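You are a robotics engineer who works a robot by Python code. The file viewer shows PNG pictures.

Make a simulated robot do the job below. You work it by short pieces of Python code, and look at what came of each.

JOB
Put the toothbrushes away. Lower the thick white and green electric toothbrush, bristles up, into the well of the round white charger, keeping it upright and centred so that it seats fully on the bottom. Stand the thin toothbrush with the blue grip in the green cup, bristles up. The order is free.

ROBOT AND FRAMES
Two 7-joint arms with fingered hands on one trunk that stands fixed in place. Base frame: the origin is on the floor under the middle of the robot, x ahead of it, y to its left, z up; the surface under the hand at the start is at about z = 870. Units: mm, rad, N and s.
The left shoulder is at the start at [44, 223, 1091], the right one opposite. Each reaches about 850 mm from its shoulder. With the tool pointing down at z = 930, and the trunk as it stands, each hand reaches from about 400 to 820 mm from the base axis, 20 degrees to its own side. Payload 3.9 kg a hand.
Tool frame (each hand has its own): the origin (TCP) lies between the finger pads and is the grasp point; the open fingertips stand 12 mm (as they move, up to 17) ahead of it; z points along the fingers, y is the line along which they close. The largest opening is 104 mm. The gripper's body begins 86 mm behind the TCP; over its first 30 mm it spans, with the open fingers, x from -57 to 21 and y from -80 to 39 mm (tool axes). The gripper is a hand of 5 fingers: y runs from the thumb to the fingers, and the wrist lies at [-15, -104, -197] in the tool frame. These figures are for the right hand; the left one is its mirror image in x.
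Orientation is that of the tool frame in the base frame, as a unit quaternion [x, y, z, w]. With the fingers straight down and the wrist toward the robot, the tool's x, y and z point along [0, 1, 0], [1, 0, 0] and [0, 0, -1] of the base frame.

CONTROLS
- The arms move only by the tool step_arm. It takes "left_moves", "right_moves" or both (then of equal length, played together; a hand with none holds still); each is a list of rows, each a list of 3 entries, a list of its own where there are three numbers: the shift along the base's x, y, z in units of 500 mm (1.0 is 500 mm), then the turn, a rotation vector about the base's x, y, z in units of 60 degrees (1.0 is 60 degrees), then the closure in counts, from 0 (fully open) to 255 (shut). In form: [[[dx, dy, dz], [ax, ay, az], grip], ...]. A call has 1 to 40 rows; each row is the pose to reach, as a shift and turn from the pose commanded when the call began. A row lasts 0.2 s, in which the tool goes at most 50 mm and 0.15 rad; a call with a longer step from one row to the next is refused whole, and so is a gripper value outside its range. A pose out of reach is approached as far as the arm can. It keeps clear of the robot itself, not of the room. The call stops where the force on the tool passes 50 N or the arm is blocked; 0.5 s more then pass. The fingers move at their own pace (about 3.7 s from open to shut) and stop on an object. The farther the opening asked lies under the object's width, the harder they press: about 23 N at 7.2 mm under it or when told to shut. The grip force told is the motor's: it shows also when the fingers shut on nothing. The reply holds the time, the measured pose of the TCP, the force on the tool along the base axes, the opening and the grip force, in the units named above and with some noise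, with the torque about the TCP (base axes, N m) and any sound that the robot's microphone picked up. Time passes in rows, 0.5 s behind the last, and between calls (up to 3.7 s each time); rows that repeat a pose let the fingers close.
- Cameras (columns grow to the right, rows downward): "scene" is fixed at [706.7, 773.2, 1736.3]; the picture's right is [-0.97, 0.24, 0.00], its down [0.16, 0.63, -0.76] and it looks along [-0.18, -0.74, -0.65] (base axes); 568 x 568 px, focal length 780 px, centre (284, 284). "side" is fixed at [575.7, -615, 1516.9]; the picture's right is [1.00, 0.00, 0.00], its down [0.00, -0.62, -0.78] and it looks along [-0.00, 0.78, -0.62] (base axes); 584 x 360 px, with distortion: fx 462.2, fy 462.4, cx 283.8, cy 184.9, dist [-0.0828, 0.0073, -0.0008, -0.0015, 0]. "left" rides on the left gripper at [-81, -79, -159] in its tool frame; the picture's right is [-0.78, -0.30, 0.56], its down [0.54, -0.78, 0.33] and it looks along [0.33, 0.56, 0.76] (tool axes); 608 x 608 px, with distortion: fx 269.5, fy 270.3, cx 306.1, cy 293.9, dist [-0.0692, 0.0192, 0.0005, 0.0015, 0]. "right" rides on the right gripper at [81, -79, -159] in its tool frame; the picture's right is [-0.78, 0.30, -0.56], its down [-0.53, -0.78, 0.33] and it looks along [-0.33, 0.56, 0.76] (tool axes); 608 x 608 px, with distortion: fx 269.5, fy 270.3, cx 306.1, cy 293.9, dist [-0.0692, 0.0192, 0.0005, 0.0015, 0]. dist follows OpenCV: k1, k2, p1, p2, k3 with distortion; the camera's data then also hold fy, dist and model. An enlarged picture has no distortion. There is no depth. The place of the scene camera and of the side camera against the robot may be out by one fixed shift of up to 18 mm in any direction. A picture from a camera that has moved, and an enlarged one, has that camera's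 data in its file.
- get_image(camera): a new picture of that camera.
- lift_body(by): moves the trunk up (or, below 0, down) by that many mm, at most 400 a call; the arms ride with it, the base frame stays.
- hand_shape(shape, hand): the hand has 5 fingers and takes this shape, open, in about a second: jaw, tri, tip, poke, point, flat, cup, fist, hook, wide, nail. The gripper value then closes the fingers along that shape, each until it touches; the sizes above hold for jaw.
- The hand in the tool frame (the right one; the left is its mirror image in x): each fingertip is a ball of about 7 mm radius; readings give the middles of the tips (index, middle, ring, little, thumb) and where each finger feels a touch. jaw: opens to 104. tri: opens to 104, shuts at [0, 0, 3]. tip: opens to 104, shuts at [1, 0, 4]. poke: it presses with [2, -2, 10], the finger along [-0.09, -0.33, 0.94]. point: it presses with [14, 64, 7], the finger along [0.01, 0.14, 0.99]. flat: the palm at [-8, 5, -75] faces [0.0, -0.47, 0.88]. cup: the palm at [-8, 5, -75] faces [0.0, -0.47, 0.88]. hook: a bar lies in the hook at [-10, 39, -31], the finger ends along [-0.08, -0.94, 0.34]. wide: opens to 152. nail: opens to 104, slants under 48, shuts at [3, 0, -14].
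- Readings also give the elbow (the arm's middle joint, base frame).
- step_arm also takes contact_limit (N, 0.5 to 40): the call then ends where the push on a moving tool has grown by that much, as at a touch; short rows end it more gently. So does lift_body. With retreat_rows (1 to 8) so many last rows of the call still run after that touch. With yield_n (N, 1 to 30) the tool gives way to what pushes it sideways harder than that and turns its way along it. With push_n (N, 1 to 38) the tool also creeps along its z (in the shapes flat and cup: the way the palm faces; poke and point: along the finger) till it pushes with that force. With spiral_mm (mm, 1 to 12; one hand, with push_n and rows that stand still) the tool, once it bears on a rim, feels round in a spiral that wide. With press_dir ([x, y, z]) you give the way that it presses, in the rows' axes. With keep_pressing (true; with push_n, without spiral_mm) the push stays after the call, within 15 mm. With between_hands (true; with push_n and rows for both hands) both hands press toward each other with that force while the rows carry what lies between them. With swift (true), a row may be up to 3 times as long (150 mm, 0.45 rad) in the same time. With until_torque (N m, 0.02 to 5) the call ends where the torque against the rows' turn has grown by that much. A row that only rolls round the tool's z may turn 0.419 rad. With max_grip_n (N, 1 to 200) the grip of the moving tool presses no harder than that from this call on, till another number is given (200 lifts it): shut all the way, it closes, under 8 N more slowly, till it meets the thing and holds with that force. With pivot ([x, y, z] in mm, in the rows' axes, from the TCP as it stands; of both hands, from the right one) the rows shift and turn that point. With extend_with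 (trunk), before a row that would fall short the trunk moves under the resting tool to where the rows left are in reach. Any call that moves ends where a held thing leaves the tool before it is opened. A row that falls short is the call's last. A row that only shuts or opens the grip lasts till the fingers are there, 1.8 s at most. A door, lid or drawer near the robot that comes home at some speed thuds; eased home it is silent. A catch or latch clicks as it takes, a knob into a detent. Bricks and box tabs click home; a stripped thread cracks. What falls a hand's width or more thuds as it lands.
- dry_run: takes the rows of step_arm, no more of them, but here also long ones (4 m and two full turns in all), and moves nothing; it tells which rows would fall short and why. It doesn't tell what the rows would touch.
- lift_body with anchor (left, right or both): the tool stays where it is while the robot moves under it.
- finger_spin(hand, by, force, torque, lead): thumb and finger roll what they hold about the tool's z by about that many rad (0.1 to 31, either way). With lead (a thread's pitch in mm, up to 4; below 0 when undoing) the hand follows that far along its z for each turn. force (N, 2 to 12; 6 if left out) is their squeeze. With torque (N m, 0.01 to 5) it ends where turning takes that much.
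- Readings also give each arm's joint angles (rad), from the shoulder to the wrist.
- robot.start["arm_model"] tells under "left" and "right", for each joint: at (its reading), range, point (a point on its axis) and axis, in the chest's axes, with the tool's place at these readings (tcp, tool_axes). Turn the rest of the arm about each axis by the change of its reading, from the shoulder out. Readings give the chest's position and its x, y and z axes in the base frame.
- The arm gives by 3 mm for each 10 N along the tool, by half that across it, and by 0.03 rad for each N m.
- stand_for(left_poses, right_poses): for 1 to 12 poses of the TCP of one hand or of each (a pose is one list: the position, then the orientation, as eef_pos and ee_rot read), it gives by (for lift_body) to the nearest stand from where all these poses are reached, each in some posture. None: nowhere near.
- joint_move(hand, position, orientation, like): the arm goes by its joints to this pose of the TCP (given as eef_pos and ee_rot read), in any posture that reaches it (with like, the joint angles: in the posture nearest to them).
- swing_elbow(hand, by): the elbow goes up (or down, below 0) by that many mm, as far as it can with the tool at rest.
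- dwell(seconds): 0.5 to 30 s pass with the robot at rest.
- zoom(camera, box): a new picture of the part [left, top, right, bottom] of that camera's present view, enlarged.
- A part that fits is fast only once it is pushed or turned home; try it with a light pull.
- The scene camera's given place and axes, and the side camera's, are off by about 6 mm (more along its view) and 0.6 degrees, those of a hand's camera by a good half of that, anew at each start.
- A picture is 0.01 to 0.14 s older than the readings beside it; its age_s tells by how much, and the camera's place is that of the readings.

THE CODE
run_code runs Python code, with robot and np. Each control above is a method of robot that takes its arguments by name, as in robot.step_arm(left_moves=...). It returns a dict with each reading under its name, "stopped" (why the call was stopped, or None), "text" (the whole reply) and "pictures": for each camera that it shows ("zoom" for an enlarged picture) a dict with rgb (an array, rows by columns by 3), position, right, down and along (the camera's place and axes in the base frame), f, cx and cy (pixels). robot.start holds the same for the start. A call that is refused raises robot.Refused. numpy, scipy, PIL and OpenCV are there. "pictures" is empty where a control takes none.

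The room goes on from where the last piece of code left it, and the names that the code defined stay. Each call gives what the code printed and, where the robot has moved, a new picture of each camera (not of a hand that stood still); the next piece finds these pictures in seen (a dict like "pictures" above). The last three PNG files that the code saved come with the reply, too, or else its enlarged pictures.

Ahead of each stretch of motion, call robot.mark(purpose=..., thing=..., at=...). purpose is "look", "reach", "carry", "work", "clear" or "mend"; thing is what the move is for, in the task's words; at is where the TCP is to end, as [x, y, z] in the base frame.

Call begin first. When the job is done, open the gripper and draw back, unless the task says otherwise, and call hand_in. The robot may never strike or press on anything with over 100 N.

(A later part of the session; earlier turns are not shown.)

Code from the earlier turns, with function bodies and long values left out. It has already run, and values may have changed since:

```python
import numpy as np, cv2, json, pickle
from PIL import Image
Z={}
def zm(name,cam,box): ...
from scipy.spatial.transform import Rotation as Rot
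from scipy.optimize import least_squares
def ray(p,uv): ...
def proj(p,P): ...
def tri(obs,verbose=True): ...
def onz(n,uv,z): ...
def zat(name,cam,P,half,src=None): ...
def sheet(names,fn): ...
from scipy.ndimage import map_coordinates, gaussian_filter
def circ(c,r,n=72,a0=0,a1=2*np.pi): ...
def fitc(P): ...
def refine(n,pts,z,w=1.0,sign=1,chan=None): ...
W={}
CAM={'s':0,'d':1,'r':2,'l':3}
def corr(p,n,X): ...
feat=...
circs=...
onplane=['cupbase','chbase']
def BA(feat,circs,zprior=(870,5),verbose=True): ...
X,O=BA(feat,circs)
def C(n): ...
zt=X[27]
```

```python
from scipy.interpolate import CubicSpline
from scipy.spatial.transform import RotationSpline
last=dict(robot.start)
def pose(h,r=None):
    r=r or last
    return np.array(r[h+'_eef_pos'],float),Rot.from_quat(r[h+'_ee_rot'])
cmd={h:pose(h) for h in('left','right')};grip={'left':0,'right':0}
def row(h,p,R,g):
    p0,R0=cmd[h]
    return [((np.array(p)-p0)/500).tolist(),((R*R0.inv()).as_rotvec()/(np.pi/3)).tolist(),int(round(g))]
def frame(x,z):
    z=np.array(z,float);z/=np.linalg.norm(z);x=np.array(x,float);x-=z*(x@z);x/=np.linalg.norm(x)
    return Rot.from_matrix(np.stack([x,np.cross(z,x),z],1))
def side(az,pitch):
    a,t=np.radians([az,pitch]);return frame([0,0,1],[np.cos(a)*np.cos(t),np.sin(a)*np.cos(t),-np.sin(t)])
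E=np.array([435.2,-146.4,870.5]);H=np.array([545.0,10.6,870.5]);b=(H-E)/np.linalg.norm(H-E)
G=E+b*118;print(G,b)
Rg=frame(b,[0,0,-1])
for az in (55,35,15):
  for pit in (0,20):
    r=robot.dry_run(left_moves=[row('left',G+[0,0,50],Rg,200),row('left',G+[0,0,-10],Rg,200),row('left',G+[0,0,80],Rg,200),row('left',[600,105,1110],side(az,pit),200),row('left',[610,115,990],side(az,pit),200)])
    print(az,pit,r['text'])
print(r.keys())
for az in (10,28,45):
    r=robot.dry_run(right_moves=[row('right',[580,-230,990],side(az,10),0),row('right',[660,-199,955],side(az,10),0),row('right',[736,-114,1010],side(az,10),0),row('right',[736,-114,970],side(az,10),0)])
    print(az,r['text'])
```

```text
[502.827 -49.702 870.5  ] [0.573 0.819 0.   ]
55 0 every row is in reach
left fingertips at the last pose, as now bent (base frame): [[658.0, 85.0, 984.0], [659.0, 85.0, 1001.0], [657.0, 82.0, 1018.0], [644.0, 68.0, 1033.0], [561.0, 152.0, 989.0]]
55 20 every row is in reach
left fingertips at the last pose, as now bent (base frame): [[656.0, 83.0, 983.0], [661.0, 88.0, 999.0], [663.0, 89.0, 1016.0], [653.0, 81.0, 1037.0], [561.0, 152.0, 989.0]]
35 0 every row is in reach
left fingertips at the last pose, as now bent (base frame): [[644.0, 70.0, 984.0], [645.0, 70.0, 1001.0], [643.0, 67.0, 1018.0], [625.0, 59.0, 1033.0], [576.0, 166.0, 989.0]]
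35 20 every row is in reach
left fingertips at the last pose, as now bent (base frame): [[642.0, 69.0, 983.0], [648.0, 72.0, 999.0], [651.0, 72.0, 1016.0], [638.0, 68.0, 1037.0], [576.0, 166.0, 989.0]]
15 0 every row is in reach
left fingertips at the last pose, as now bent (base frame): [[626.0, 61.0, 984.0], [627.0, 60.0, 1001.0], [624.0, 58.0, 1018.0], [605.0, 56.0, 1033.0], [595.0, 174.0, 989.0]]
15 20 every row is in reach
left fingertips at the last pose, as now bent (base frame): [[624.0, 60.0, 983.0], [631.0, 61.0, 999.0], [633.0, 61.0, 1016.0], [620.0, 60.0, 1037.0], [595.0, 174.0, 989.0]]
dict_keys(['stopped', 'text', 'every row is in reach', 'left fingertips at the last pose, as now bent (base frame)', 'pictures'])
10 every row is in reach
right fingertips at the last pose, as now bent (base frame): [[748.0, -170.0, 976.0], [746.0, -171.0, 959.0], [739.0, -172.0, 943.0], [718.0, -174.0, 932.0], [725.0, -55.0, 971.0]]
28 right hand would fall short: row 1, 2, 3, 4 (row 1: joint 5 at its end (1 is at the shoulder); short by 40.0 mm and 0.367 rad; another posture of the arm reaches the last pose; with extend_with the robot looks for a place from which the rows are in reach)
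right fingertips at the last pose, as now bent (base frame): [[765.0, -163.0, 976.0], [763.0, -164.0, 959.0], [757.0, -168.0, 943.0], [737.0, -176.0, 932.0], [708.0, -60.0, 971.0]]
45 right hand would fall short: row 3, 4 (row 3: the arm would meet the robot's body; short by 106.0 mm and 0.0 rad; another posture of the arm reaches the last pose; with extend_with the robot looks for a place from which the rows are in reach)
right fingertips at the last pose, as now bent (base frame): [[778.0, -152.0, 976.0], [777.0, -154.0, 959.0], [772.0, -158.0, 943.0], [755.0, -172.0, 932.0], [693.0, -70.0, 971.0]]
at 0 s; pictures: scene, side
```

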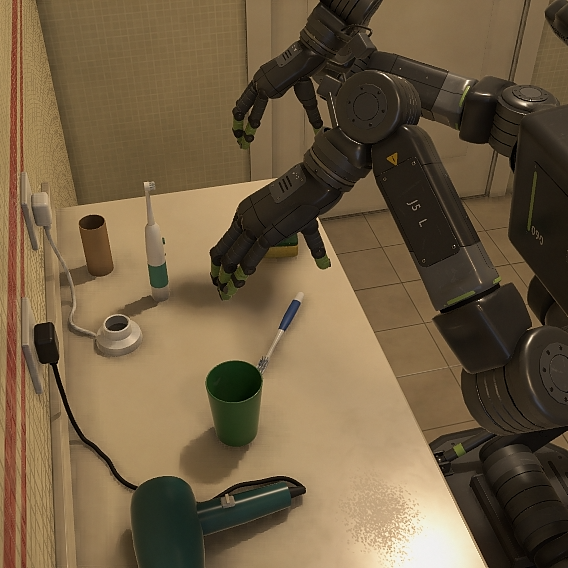

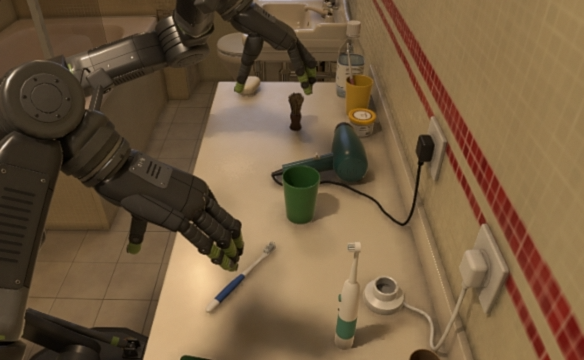

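```python
def path(h,wps,vmax=36,wmax=0.125,nmin=3,gfrac=None):
    # wps: list of (p,R,grip); smooth path through them with eased ends
    P=[cmd[h][0]]+[np.array(w[0],float) for w in wps];Rs=[cmd[h][1]]+[w[1] for w in wps];Gs=[grip[h]]+[w[2] for w in wps]
    s=[0]
    for i in range(1,len(P)):
        s.append(s[-1]+max(np.linalg.norm(P[i]-P[i-1])/vmax,(Rs[i]*Rs[i-1].inv()).magnitude()/wmax,1e-3))
    from scipy.interpolate import PchipInterpolator
    from scipy.spatial.transform import Slerp
    fp=PchipInterpolator(s,np.array(P));fr=Slerp(s,Rot.concatenate(Rs))
    n=max(nmin,int(np.ceil(s[-1]))+2)
    v=np.minimum(1,np.minimum(np.arange(1,n+1),np.arange(n,0,-1))/3.);u=np.minimum(np.cumsum(v)/v.sum()*s[-1],s[-1])
    return [(fp(t),fr(t),np.interp(t,s,Gs)) for t in u]
def show(r,h):
    print('t',r['t'],'stopped',r['stopped'])
    for k in r:
        if k.startswith(h) or k not in robot.start: print('  ',k,r[k])
    print('   chest',r.get('chest position'))
def go(h,pts,**kw):
    global last
    r=robot.step_arm(**{h+'_moves':[row(h,*w) for w in pts]},**kw);last={**last,**r}
    grip[h]=pts[-1][2]
    cmd[h]=(np.array(pts[-1][0],float),pts[-1][1])
    if r['stopped'] or 'push_n' in kw or 'yield_n' in kw or np.linalg.norm(pose(h)[0]-cmd[h][0])>4: cmd[h]=pose(h);print('(cmd reset to measured)')
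    show(r,h);return r
def dry(h,pts):
    print(robot.dry_run(**{h+'_moves':[row(h,*w) for w in pts]})['text'])
pre=np.array([G[0],G[1],905.])+3*b
robot.mark(purpose='reach',thing='thin toothbrush with the blue grip',at=[float(pre[0]),float(pre[1]),866.])
r=robot.hand_shape(shape='nail',hand='left');last={**last,**r};print(r['text'])
pts=path('left',[(pre+[0,10,75],Rg,190),(pre,Rg,195)],vmax=26)
for w in pts:print(w[0],w[2])
dry('left',pts)
r=go('left',pts)
```

```text
t: 0.9
left_eef_pos: [545.3, 112.3, 1154.9]
left_ee_rot: [0.707, 0.707, -0.001, -0.001]
left_contact_force: [-0.2, 0.0, -0.2]
left_wrist_torque: [-0.02, 0.03, 0.01]
left_grip_width: 103.1
left_grip_force: 0.0
left_shape: nail
left_fingertips: [[-2.0, 58.1, 2.5], [8.5, -3.7, -43.7], [25.0, -7.8, -50.1], [36.5, -9.2, -55.5], [-0.6, -58.9, 2.2]]
left_joint angles: [1.857, 0.405, -0.932, 1.527, 1.08, -1.946, 0.885]
left_elbow: [346.9, 338.3, 1152.3]
right_eef_pos: [449.4, -229.9, 1117.5]
right_ee_rot: [0.706, 0.708, 0.001, -0.001]
right_contact_force: [-0.5, 0.3, 0.6]
right_wrist_torque: [0.01, -0.05, -0.02]
right_grip_width: 103.7
right_grip_force: 0.1
right_shape: jaw
right_fingertips: [[6.2, 58.0, 3.0], [-11.1, 59.4, 3.9], [-27.8, 59.4, -0.1], [-43.2, 57.1, -18.9], [0.2, -59.3, 1.2]]
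right_joint angles: [1.712, 0.834, -0.768, 2.0, -1.834, 2.005, -2.199]
right_elbow: [273.5, -456.8, 1110.5]
trunk travel left (down, up): [-211.0, 180.0]
chest position: [6.5, -2.0, 1095.1]
chest axes: [[0.9929, 0.0001, -0.1189], [0.0, 1.0, 0.0007], [0.1189, -0.0007, 0.9929]]
[ 543.166  103.421 1150.064] 6.986306199018749
[ 538.082   86.694 1139.751] 20.958918597056247
[ 530.957   63.241 1123.239] 41.917837194112494
[ 524.508   41.852 1105.573] 62.87675579116874
[ 518.816   22.638 1086.862] 83.83567438822499
[ 513.962    5.711 1067.217] 104.79459298528124
[ 510.027   -8.818 1046.746] 125.75351158233748
[ 507.092  -20.838 1025.558] 146.71243017939372
[ 505.239  -30.238 1003.764] 167.67134877644997
[504.549 -36.905 981.472] 188.63026737350623
[504.547 -41.802 957.738] 191.5924348930134
[504.547 -45.6   931.901] 193.2962174465067
[504.547 -47.    914.021] 194.4320724821689
[504.547 -47.243 905.   ] 195.0
every row is in reach
left fingertips at the last pose, as now bent (base frame): [[550.0, -80.0, 902.0], [505.0, -36.0, 948.0], [511.0, -21.0, 955.0], [515.0, -11.0, 959.0], [455.0, -12.0, 902.0]]
t 4.8 stopped None
   left_eef_pos [502.7, -44.5, 904.2]
   left_ee_rot [0.887, 0.462, 0.002, 0.001]
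   left_contact_force [-0.1, -0.5, 0.5]
   left_wrist_torque [-0.02, -0.02, 0.01]
   left_grip_width 24.6
   left_grip_force 0.0
   left_shape nail
   left_fingertips [[-3.1, 19.6, -13.1], [9.1, -4.0, -46.5], [25.0, -6.4, -54.3], [35.6, -8.9, -62.3], [-2.1, -21.6, -15.0]]
   left_joint angles [1.475, 0.337, -1.278, 1.785, 0.96, -1.358, 0.778]
   left_elbow [353.9, 312.2, 1030.3]
   left joints allow a turn about the tool's z of [2.269, -2.443]
   chest [6.5, -2.4, 1095.0]
at 5 s; pictures: scene, left, side
```

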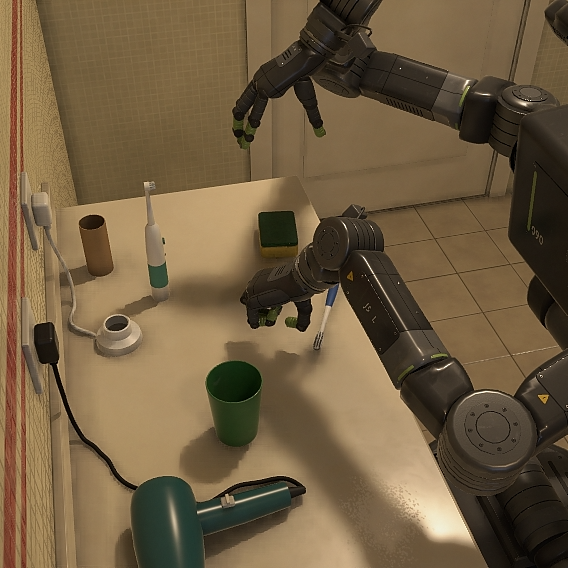

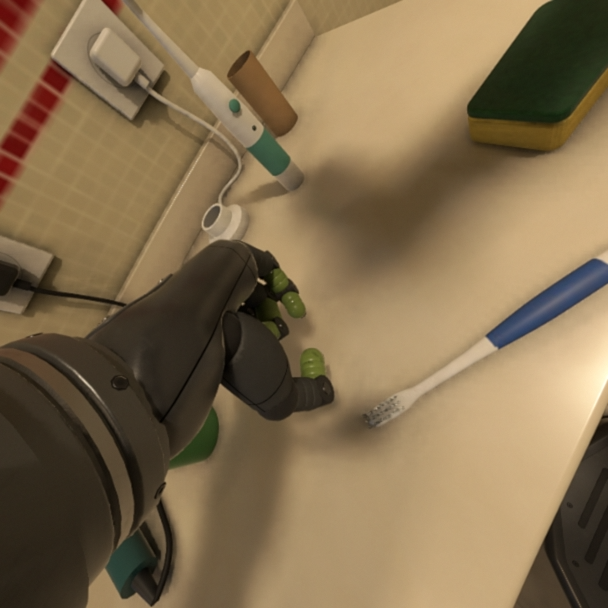

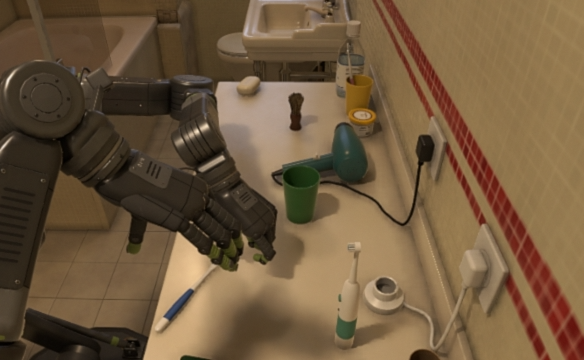

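```python
print(r['text'])
S1=dict(seen);S1['right']=robot.get_image(camera='right')['pictures']['right']
Image.fromarray(S1['right']['rgb']).save('c.png')
P=onz(corr(S1['left'],'l',X),(492,342),870.5);print(P)
zat('l1_t','left',P,140,S1);zat('r1_t','right',P,80,S1);zat('d1_t','side',P+[8,-8,15],45,S1);zat('s1_t','scene',P+[8,-8,15],50,S1)
sheet(['l1_t','r1_t'],'a.png');sheet(['s1_t','d1_t'],'b.png')
```

```text
t: 4.8
left_eef_pos: [502.7, -44.5, 904.2]
left_ee_rot: [0.887, 0.462, 0.002, 0.001]
left_contact_force: [-0.1, -0.5, 0.5]
left_wrist_torque: [-0.02, -0.02, 0.01]
left_grip_width: 24.6
left_grip_force: 0.0
left_shape: nail
left_fingertips: [[-3.1, 19.6, -13.1], [9.1, -4.0, -46.5], [25.0, -6.4, -54.3], [35.6, -8.9, -62.3], [-2.1, -21.6, -15.0]]
left_joint angles: [1.475, 0.337, -1.278, 1.785, 0.96, -1.358, 0.778]
left_elbow: [353.9, 312.2, 1030.3]
right_eef_pos: [449.1, -229.5, 1118.1]
right_ee_rot: [0.706, 0.708, 0.001, -0.001]
right_contact_force: [0.8, -0.2, -0.3]
right_wrist_torque: [-0.01, 0.02, -0.04]
right_grip_width: 103.7
right_grip_force: 0.0
right_shape: jaw
right_fingertips: [[6.2, 58.0, 3.0], [-11.1, 59.4, 3.9], [-27.8, 59.4, -0.1], [-43.2, 57.1, -18.9], [0.2, -59.3, 1.2]]
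right_joint angles: [1.714, 0.833, -0.768, 2.0, -1.834, 2.009, -2.197]
right_elbow: [275.3, -455.0, 1111.5]
left joints allow a turn about the tool's z of: [2.269, -2.443]
trunk travel left (down, up): [-211.0, 180.0]
chest position: [6.5, -2.4, 1095.0]
chest axes: [[0.9929, 0.0001, -0.119], [0.0, 1.0, 0.001], [0.119, -0.001, 0.9929]]
[ 404.62  -101.414  870.5  ]
at 5 s; pictures: c.png, a.png, b.png
```

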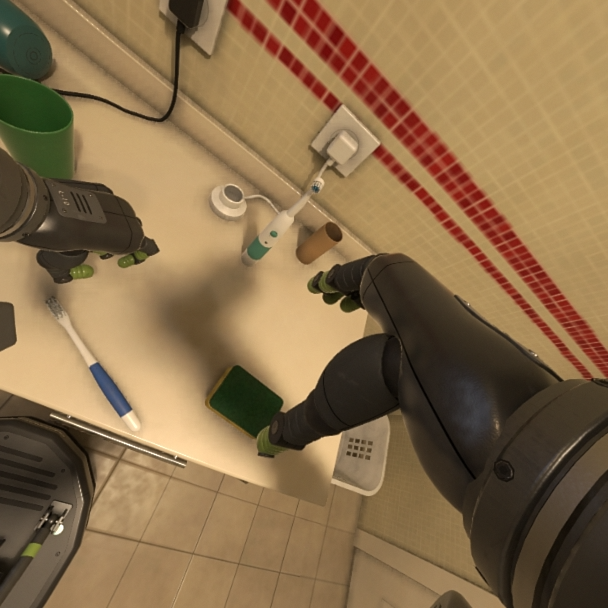

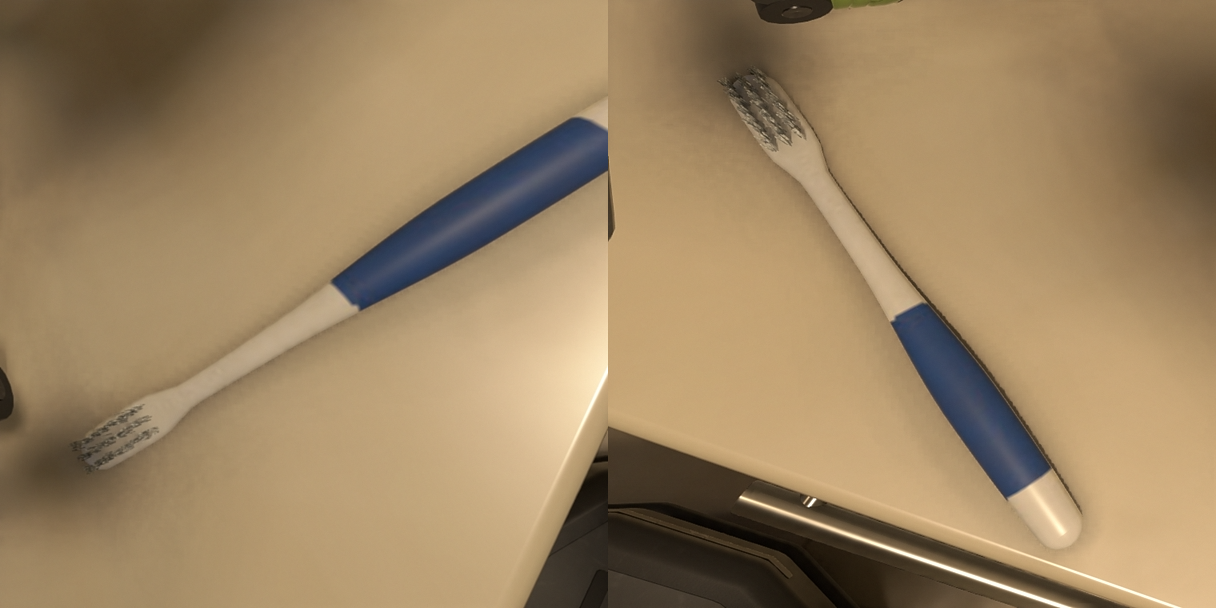

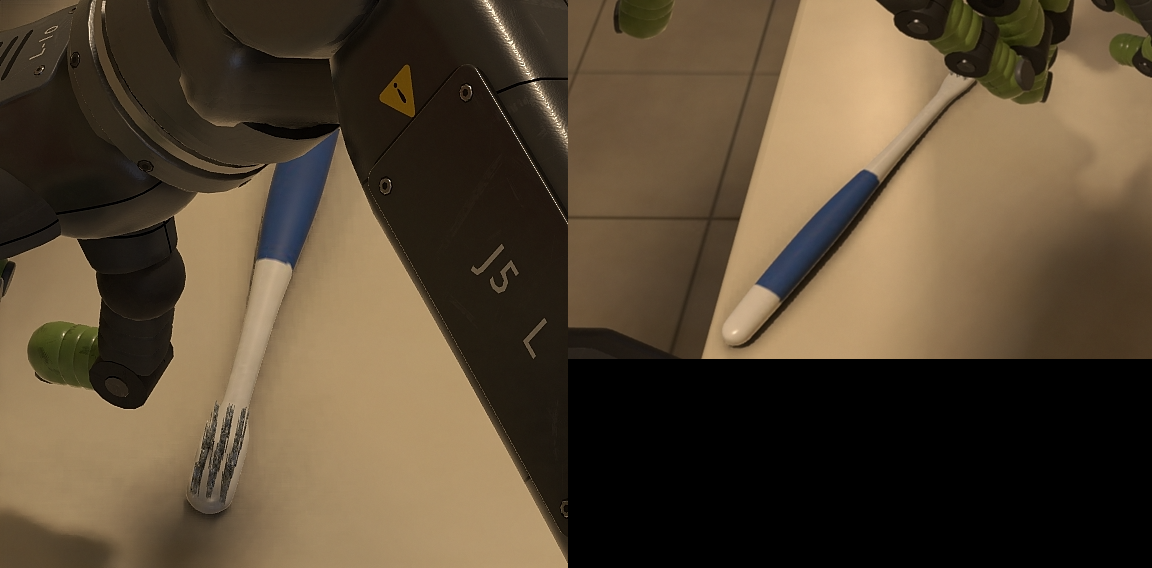

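```python
zat('l1_e','left',[680,-170,920],85,S1);zat('l1_f','left',[502,-46,915],75,S1)
zat('r1_f','right',[502,-46,915],65,S1);zat('s1_f','scene',[510,-54,930],45,S1);zat('d1_f','side',[510,-54,930],30,S1)
sheet(['l1_e'],'a.png');sheet(['l1_f','r1_f'],'b.png');sheet(['s1_f','d1_f'],'c.png')
```

```text
at 5 s; pictures: a.png, b.png, c.png
```

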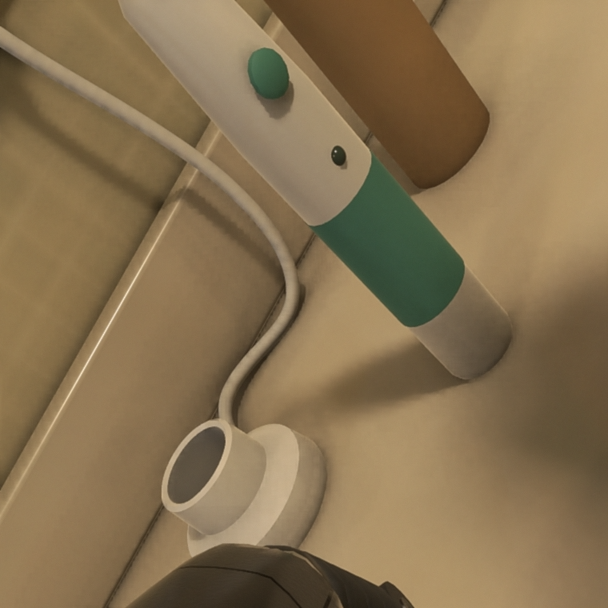

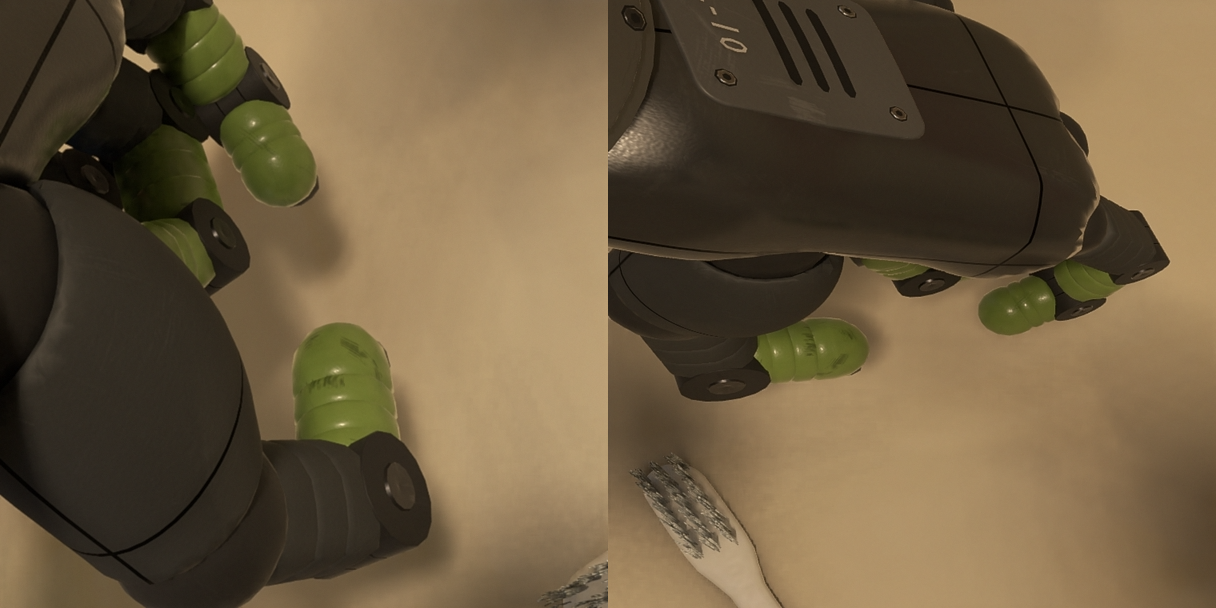

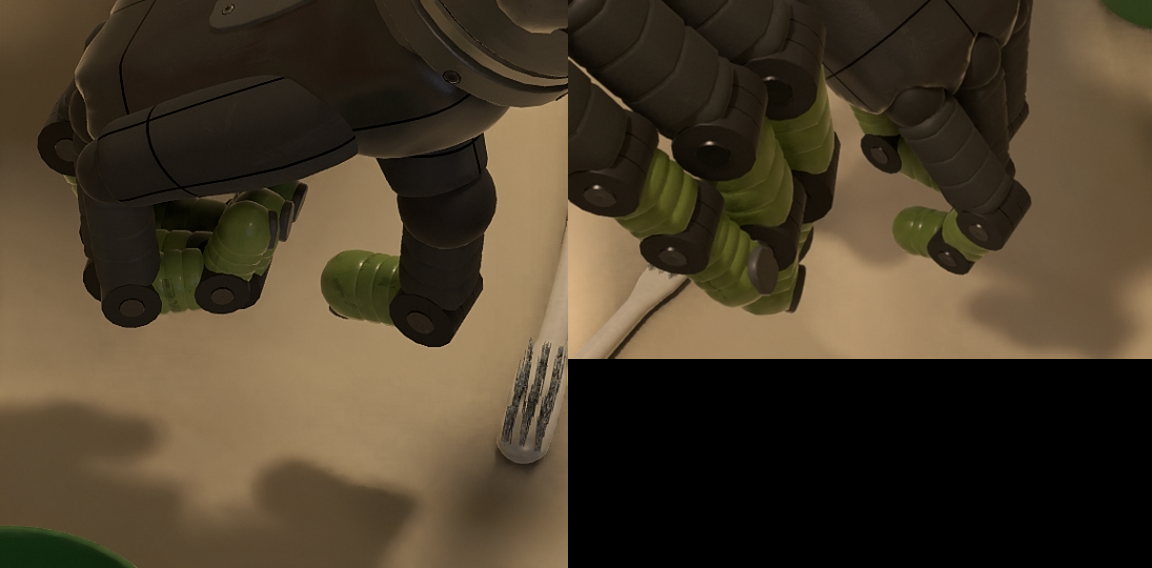

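```python
W['l1_e']=refine('l1_e',[(216,427),(224,440),(208,482),(178,504),(167,488),(185,447)],902)
feat['well'].append(('l1_e',W['l1_e'][1]))
feat['button'].append(('l1_e',(268,73)));feat['led'].append(('l1_e',(338.5,155)))
feat['nb1']=[('l1_t',(345,297)),('r1_t',(299,313)),('s1_t',(274,259)),('d1_t',(303,172))]
p,R=pose('left');ft=p+R.apply(last['left_fingertips'])
anch=[(ft[0],[('l1_f',(281,171)),('r1_f',(394,311)),('d1_f',(347,230))]),(ft[4],[('l1_f',(341,368)),('r1_f',(232,347)),('s1_f',(353,282))])]
for P,o in anch:
    for n,uv in o: print(n,uv,proj(C(n),P)[0],proj(Z[n],P)[0])
def BA(feat,circs,anch,zprior=(870,6),verbose=True):
    fk=list(feat);ck=list(circs)
    x0=[np.zeros(27),[870]]
    for k in fk:x0.append(tri(feat[k],False))
    for k in ck:
        z=870 if k in onplane else 950
        n,pts=circs[k][0];c,_=fitc(np.array([onz(n,u,z) for u in pts]));x0.append([c[0],c[1],z,c[2]])
    x0=np.concatenate(x0)
    sig=np.r_[[3.5,3.5,6],[.006]*3,[3.5,3.5,6],[.006]*3,[2,2,3.3],[.0035]*3,[2,2,3.3],[.0035]*3,[9]*3]
    def f(x):
        r=[x[:27]/sig,[(x[27]-zprior[0])/zprior[1]]];C={}
        def cc(n):
            if n not in C:C[n]=corr(Z[n],n,x)
            return C[n]
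        i=28
        for P,obs in anch:
            for n,uv in obs:
                o,d=ray(cc(n),uv);r.append(np.cross(P-o,d)/1.0)
        for k in fk:
            P=x[i:i+3];i+=3
            for n,uv in feat[k]:
                o,d=ray(cc(n),uv);r.append(np.cross(P-o,d)/(0.5 if k=='well' else 0.7))
        for k in ck:
            c=x[i:i+4];i+=4
            if k in onplane:r.append([(c[2]-x[27])/0.3])
            for n,pts in circs[k]:
                P=np.array([onz(cc(n),u,c[2]) for u in pts]);r.append((np.linalg.norm(P[:,:2]-c[:2],axis=1)-c[3])/0.9)
        return np.concatenate(r)
    s=least_squares(f,x0,x_scale='jac',loss='soft_l1',f_scale=2.5);x=s.x
    sd=np.sqrt(np.diag(np.linalg.inv(s.jac.T@s.jac)))
    out={};i=28
    for k in fk:out[k]=x[i:i+3];verbose and print(k,x[i:i+3],sd[i:i+3]);i+=3
    for k in ck:out[k]=x[i:i+4];verbose and print(k,x[i:i+4],sd[i:i+4]);i+=4
    print('table',x[27],sd[27],'cost',s.cost,len(s.fun));print(x[:24].reshape(4,6),x[24:27])
    return x[:28],out
X,O=BA(feat,circs,anch);zt=X[27]
for n,uvs in [('l1_t',[(331,283),(358,310)]),('l1_t',[(180,387),(191,410)]),('l1_t',[(570,119),(607,169)]),('r1_t',[(283,323),(319,304)]),('r1_t',[(400,498),(444,470)]),('r1_t',[(196,186),(221,172)]),('r1_t',[(464,545)])]:
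    Q=np.array([onz(C(n),u,zt+4) for u in uvs]);print(n,Q.mean(0),np.linalg.norm(Q[0]-Q[-1]))
print('edge',onz(C('r1_t'),(0,427),zt),onz(C('r1_t'),(520,607),zt))
```

```text
l1_e [ 739.152 -114.885   16.837] 0.08 [195.333 464.395]
l1_f (281, 171) [272.276 188.29 ] [272.631 197.46 ]
r1_f (394, 311) [382.422 295.857] [393.823 290.961]
d1_f (347, 230) [348.266 208.113] [316.656 220.044]
l1_f (341, 368) [329.285 396.899] [332.103 413.696]
r1_f (232, 347) [197.707 328.532] [212.306 322.758]
s1_f (353, 282) [361.761 284.129] [412.335 358.957]
well [ 733.324 -108.693  906.697] [0.94  0.78  1.002]
button [ 643.296 -192.943  982.027] [0.884 0.801 1.007]
led [ 643.937 -193.128  955.315] [0.882 0.804 1.007]
blue1 [490.249 -62.7   877.323] [0.636 0.69  1.095]
blue2 [ 450.192 -119.82   878.635] [0.68  0.772 1.165]
eltop [ 657.085 -192.713 1086.256] [1.049 0.968 1.156]
bristle [ 645.093 -192.926 1083.963] [1.025 0.962 1.15 ]
nb1 [404.432 -96.642 877.265] [0.638 0.696 1.173]
cuprim [594.339 104.268 969.921  36.627] [0.657 0.67  0.994 0.217]
cupbase [594.658 104.596 871.357  28.685] [0.721 0.692 1.149 0.505]
chbase [ 733.303 -108.606  871.264   34.159] [0.966 0.814 1.145 0.431]
table 871.3088603923266 1.1470289701358527 cost 34.907609502019014 207
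[[-0.208  0.365 11.824 -0.01   0.004  0.007]
 [-0.912 -3.206  4.085 -0.001 -0.002 -0.007]
 [-2.785 -5.259  2.272  0.001 -0.001  0.   ]
 [-0.828  4.309 -4.392  0.    -0.004 -0.005]] [-8.767  5.223 -5.496]
l1_t [405.238 -96.698 875.309] 9.502760091509542
l1_t [429.828 -48.397 875.309] 7.135590813426805
l1_t [ 374.111 -156.218  875.309] 15.083807815872788
r1_t [404.036 -97.488 875.309] 10.28337205156677
r1_t [ 372.053 -159.006  875.309] 13.406545359967144
r1_t [429.241 -50.334 875.309] 7.296455328919345
r1_t [ 360.26  -180.865  875.309] 0.0
edge [349.158 -54.654 871.309] [ 349.217 -207.703  871.309]
at 5 s; pictures: none, as the robot has not moved
```

```python
b=np.array([0.4635,0.886,0]);b/=np.linalg.norm(b)
B1=np.array([404.9,-96.9,875.]);G=B1+b*21
Rg=frame(b,[0,0,-1]);T=G+2.6*b
robot.mark(purpose='reach',thing='thin toothbrush with the blue grip',at=[float(T[0]),float(T[1]),867.])
pts=path('left',[([T[0]+8,T[1]+3,902],Rg,195),([T[0],T[1],884],Rg,195)],vmax=22)
dry('left',pts)
r=go('left',pts);print(T)
```

```text
every row is in reach
left fingertips at the last pose, as now bent (base frame): [[431.0, -87.0, 897.0], [415.0, -65.0, 931.0], [419.0, -49.0, 939.0], [424.0, -39.0, 946.0], [395.0, -67.0, 898.0]]
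t 6.4 stopped None
   left_eef_pos [416.8, -74.9, 882.2]
   left_ee_rot [0.856, 0.517, 0.002, 0.001]
   left_contact_force [-0.6, -0.6, -0.4]
   left_wrist_torque [-0.03, -0.03, 0.0]
   left_grip_width 24.6
   left_grip_force 0.0
   left_shape nail
   left_fingertips [[-3.1, 19.6, -13.1], [9.1, -4.0, -46.5], [25.0, -6.4, -54.3], [35.6, -8.9, -62.3], [-2.1, -21.6, -15.0]]
   left_joint angles [1.447, 0.244, -1.374, 2.023, 0.801, -1.564, 1.183]
   left_elbow [359.6, 283.6, 1018.0]
   left joints allow a turn about the tool's z of [3.84, -2.094]
   chest [5.8, -0.4, 1094.7]
[415.84  -75.989 875.   ]
at 6 s; pictures: scene, left, side
```

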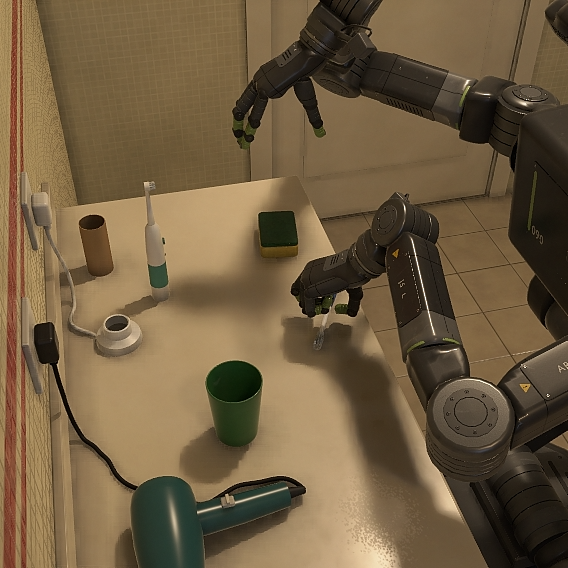

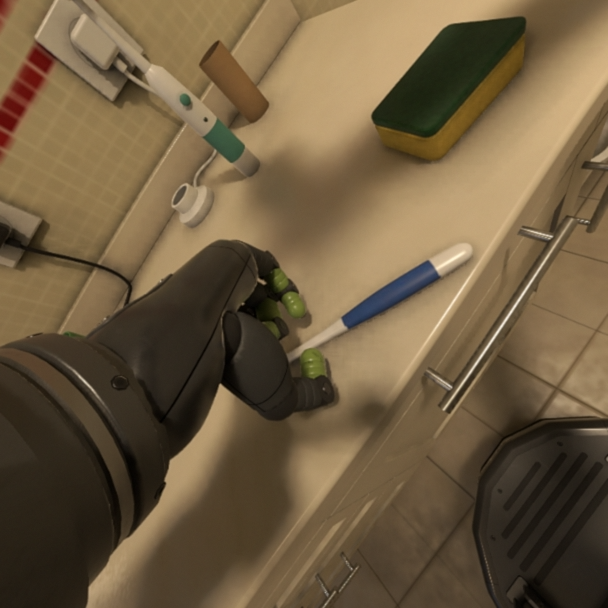

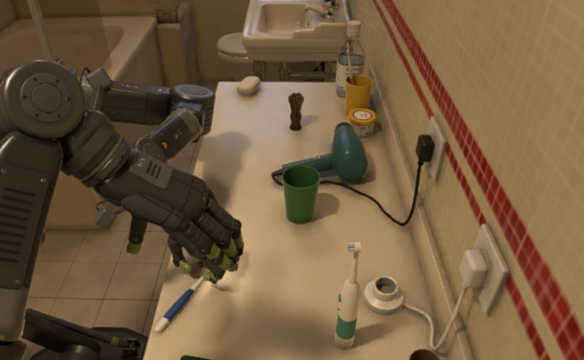

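```python
S2=dict(seen);S2['right']=robot.get_image(camera='right')['pictures']['right']
zat('l2_t','left',B1,110,S2);zat('r2_t','right',G+[0,0,10],50,S2);zat('s2_t','scene',G+[8,-8,30],45,S2)
def ov(n,Ps,col=(255,0,0),im=None,rad=2):
    im=Z[n]['rgb'].copy() if im is None else im
    for u,v in proj(C(n),np.array(Ps,float)):
        if abs(u)<5000 and abs(v)<5000: cv2.circle(im,(int(round(u)),int(round(v))),rad,col,-1)
    return im
p,R=pose('left');ft=p+R.apply(last['left_fingertips'])
Ps=[B1+b*s for s in range(-90,100,10)]+[ft[0],ft[4]]
sheet([ov('l2_t',Ps),ov('r2_t',Ps)],'a.png');sheet([ov('s2_t',Ps)],'b.png')
```

```text
at 6 s; pictures: a.png, b.png
```

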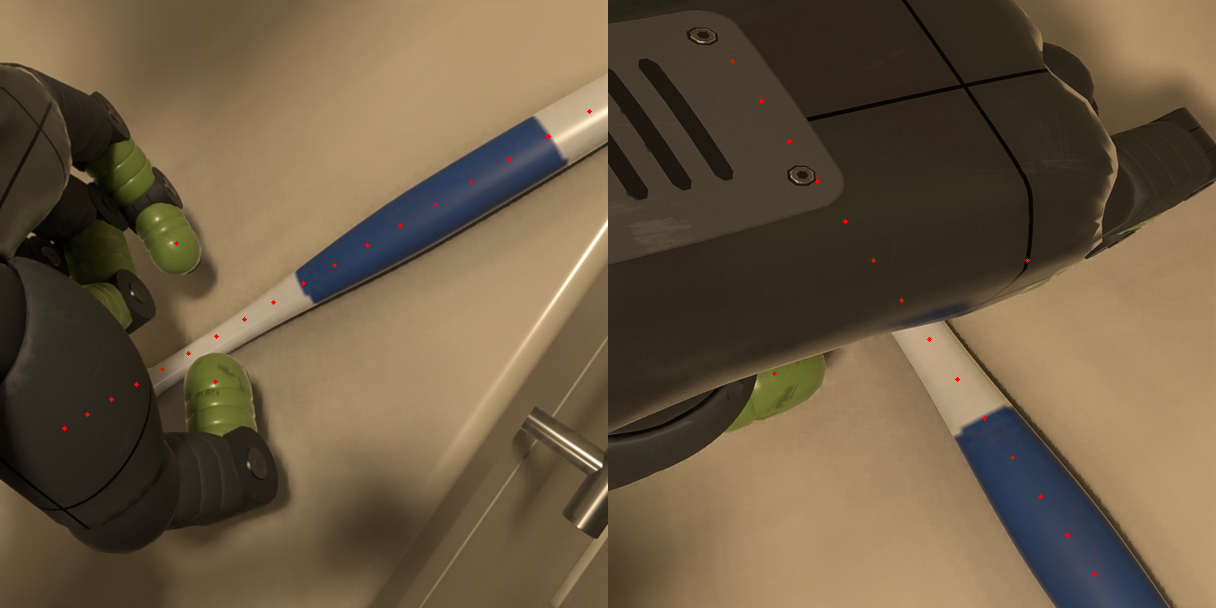

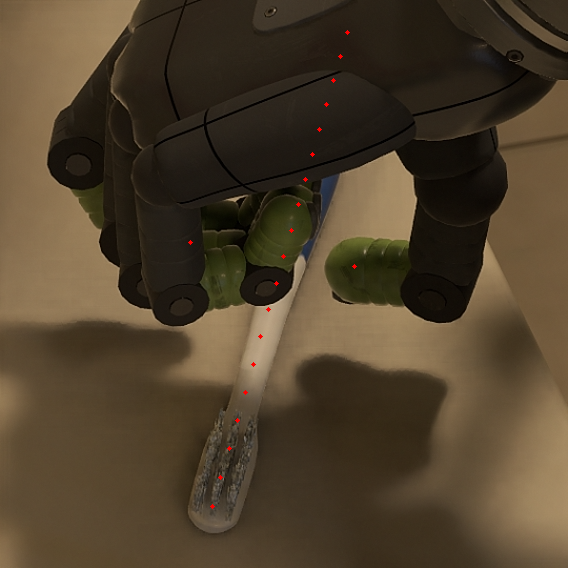

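```python
T2=cmd['left'][0]-4*b+np.array([-0.7,0.4,0]);T2[2]=873.5
r=go('left',[((cmd['left'][0]+T2)/2,Rg,198),(T2,Rg,203)])
r=go('left',[(T2,Rg,203)]*4,push_n=3);print(r['text'][:400])
p,R=cmd['left']
r=go('left',[(p,R,255)]*3,push_n=3,max_grip_n=5);print(r['text'][:600])
```

```text
t 7.3 stopped None
   left_eef_pos [412.0, -78.0, 873.5]
   left_ee_rot [0.856, 0.517, 0.001, 0.002]
   left_contact_force [0.0, 0.5, -0.8]
   left_wrist_torque [0.0, -0.02, -0.03]
   left_grip_width 21.2
   left_grip_force 0.1
   left_shape nail
   left_fingertips [[-2.9, 17.7, -13.3], [9.1, -4.2, -48.1], [24.7, -7.2, -56.2], [35.6, -8.9, -62.3], [-3.5, -18.0, -15.0]]
   left_joint angles [1.428, 0.237, -1.391, 2.025, 0.775, -1.557, 1.196]
   left_elbow [357.8, 278.5, 1009.5]
   left joints allow a turn about the tool's z of [3.84, -1.92]
   chest [5.7, -0.4, 1094.8]
(cmd reset to measured)
t 8.5 stopped None
   left_eef_pos [413.4, -77.6, 867.3]
   left_ee_rot [0.856, 0.517, 0.002, 0.001]
   left_contact_force [-0.2, 0.7, 0.9]
   left_mean force [-0.04, 0.06, -0.01]
   left_wrist_torque [0.02, -0.02, 0.02]
   left_grip_width 22.5
   left_grip_force 0.0
   left_shape nail
   left_fingertips [[-2.9, 17.2, -14.3], [8.7, -3.4, -47.1], [25.2, -6.7, -55.4], [35.6, -8.9, -62.3], [-2.5, -19.1, -14.5]]
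   left_joint angles [1.417, 0.239, -1.4, 2.023, 0.761, -1.552, 1.197]
   left_elbow [356.6, 279.1, 1009.8]
   right_mean force [-0.2, 0.2, -0.04]
   left joints allow a turn about the tool's z of [3.84, -1.92]
   chest [5.7, -0.5, 1094.8]
t: 8.5
left_eef_pos: [413.4, -77.6, 867.3]
left_ee_rot: [0.856, 0.517, 0.002, 0.001]
left_contact_force: [-0.2, 0.7, 0.9]
left_mean force: [-0.04, 0.06, -0.01]
left_wrist_torque: [0.02, -0.02, 0.02]
left_grip_width: 22.5
left_grip_force: 0.0
left_shape: nail
left_fingertips: [[-2.9, 17.2, -14.3], [8.7, -3.4, -47.1], [25.2, -6.7, -55.4], [35.6, -8.9, -62.3], [-2.5, -19.1, -14.5]]
left_joint angles:
(cmd reset to measured)
t 10.8 stopped None
   left_eef_pos [413.4, -77.1, 867.2]
   left_ee_rot [0.856, 0.517, 0.001, 0.002]
   left_contact_force [0.0, 0.2, 1.9]
   left_mean force [0.22, -0.59, 2.98]
   left_wrist_torque [-0.01, 0.02, 0.03]
   left_grip_width 3.8
   left_grip_force 5.4
   left_shape nail
   left_fingertips [[-3.3, 7.6, -13.0], [8.0, -3.8, -55.9], [25.3, -6.4, -62.6], [36.1, -4.8, -68.4], [-2.7, -12.0, -15.4]]
   left_touch [[-4.9, 2.1, -7.2], None, None, None, [0.3, -6.7, -8.4]]
   left_joint angles [1.417, 0.241, -1.4, 2.025, 0.761, -1.55, 1.197]
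   left_elbow [354.5, 281.8, 1008.4]
   right_mean force [-0.01, 0.05, -0.01]
   left joints allow a turn about the tool's z of [3.84, -1.92]
   chest [5.5, -0.6, 1094.8]
t: 10.8
left_eef_pos: [413.4, -77.1, 867.2]
left_ee_rot: [0.856, 0.517, 0.001, 0.002]
left_contact_force: [0.0, 0.2, 1.9]
left_mean force: [0.22, -0.59, 2.98]
left_wrist_torque: [-0.01, 0.02, 0.03]
left_grip_width: 3.8
left_grip_force: 5.4
left_shape: nail
left_fingertips: [[-3.3, 7.6, -13.0], [8.0, -3.8, -55.9], [25.3, -6.4, -62.6], [36.1, -4.8, -68.4], [-2.7, -12.0, -15.4]]
left_touch: [[-4.9, 2.1, -7.2], -, -, -, [0.3, -6.7, -8.4]]
left_joint angles: [1.417, 0.241, -1.4, 2.025, 0.761, -1.55, 1.197]
left_elbow: [354.5, 281.8, 1008.4]
right_eef_pos: [449.1, -229.6, 1118.0]
right_ee_rot: [0.70
at 11 s; pictures: scene, left, side
```

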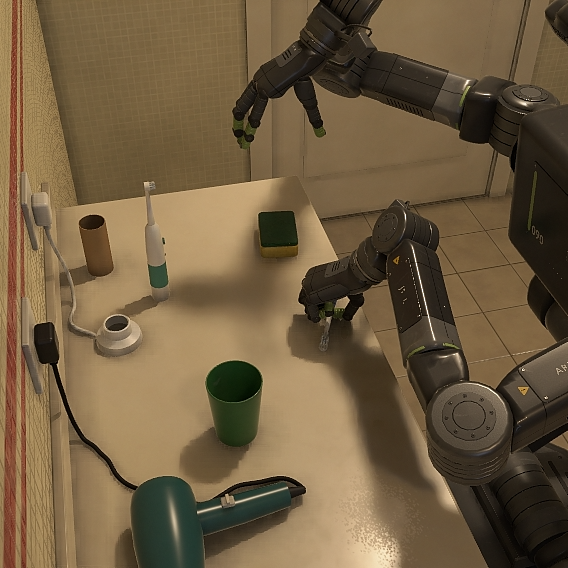

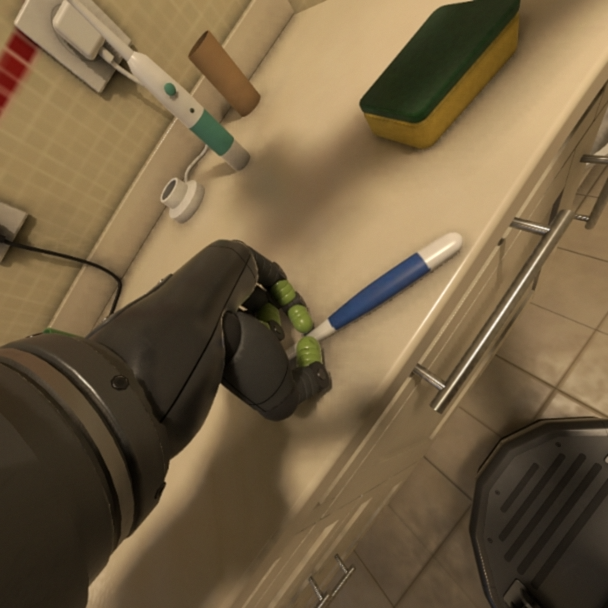

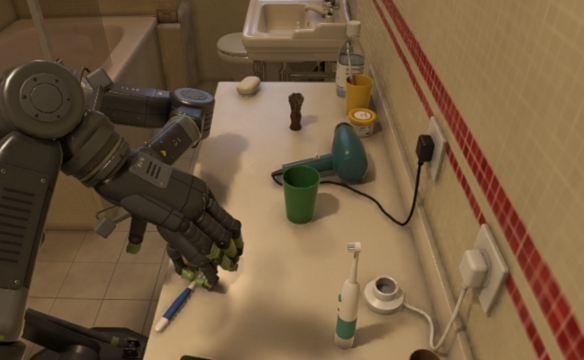

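```python
zat('l3_t','left',pose('left')[0]+[0,0,8],55,seen)
robot.mark(purpose='carry',thing='thin toothbrush with the blue grip',at=[610.,120.,990.])
p,R=cmd['left']
r=go('left',[(p+[dx,dx*0.5,dz],R,255) for dx,dz in [(0,4),(0,11),(1,19),(3,27),(6,34)]])
S=robot.get_image(camera='left')['pictures']
zat('l4_t','left',pose('left')[0]+[0,0,8],55,S)
sheet(['l3_t','l4_t'],'a.png')
```

```text
(cmd reset to measured)
t 11.7 stopped stopped in row 3 (left hand): the held thing left the tool; the commanded pose is now the measured one
   left_eef_pos [411.6, -77.0, 885.2]
   left_ee_rot [0.856, 0.517, 0.001, 0.001]
   left_contact_force [-0.2, -0.7, 0.1]
   left_wrist_torque [0.0, 0.0, 0.0]
   left_grip_width 0.0
   left_grip_force 4.5
   left_shape nail
   left_fingertips [[-3.1, 3.3, -15.3], [8.3, -3.0, -56.7], [24.4, -4.9, -64.3], [36.5, -6.0, -69.6], [-3.3, -9.0, -16.0]]
   left_joint angles [1.442, 0.232, -1.368, 2.028, 0.798, -1.578, 1.192]
   left_elbow [360.3, 277.1, 1018.5]
   left joints allow a turn about the tool's z of [3.84, -1.92]
   stopped in row 3 (left hand) the held thing left the tool; the commanded pose is now the measured one
   chest [5.7, -0.6, 1094.8]
at 12 s; pictures: scene, left, side, a.png
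```

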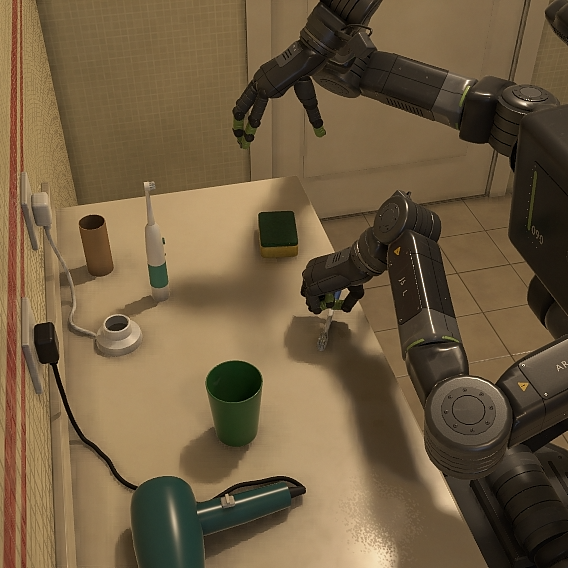

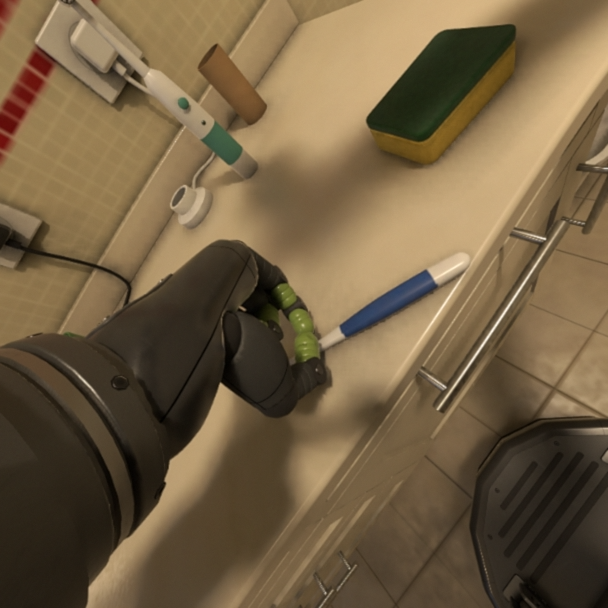

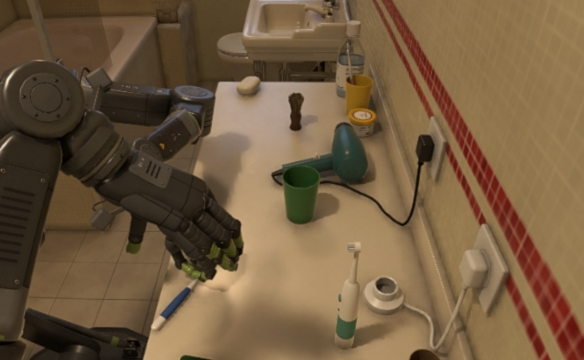

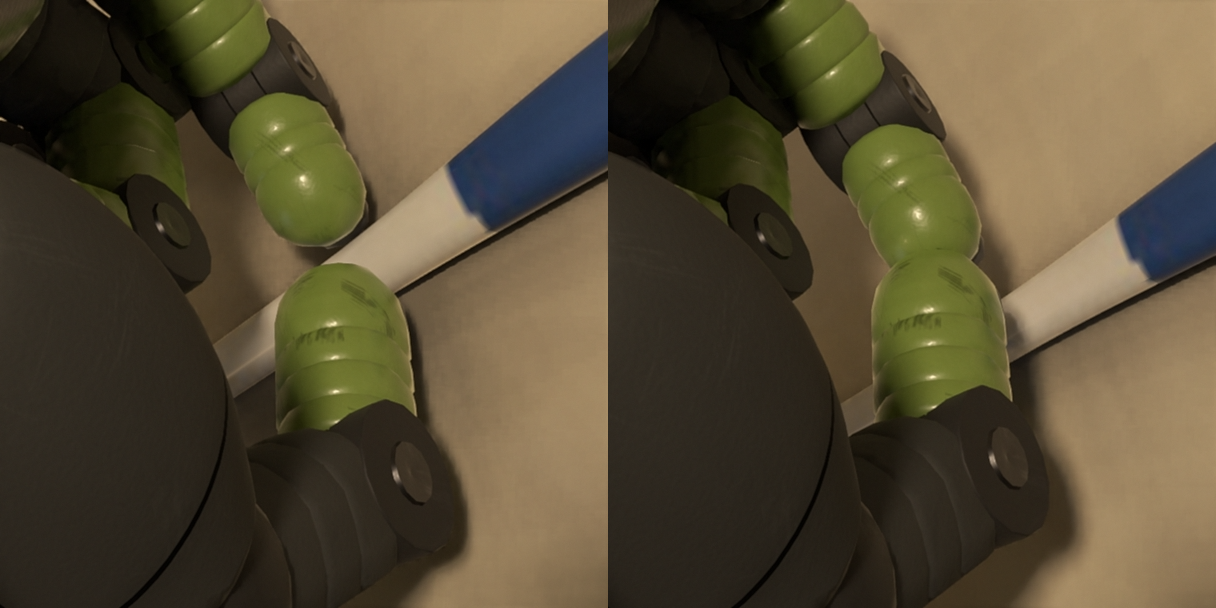

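```python
S4=dict(seen);S4['right']=robot.get_image(camera='right')['pictures']['right']
zat('l4_t','left',B1-b*35,85,S4);zat('r4_t','right',B1-b*40,50,S4);zat('s4_t','scene',B1+b*40+[8,-8,20],45,S4);zat('d4_t','side',B1-b*35+[8,-8,15],30,S4)
sheet(['l4_t','r4_t'],'a.png');sheet(['s4_t','d4_t'],'b.png')
```

```text
at 12 s; pictures: a.png, b.png
```

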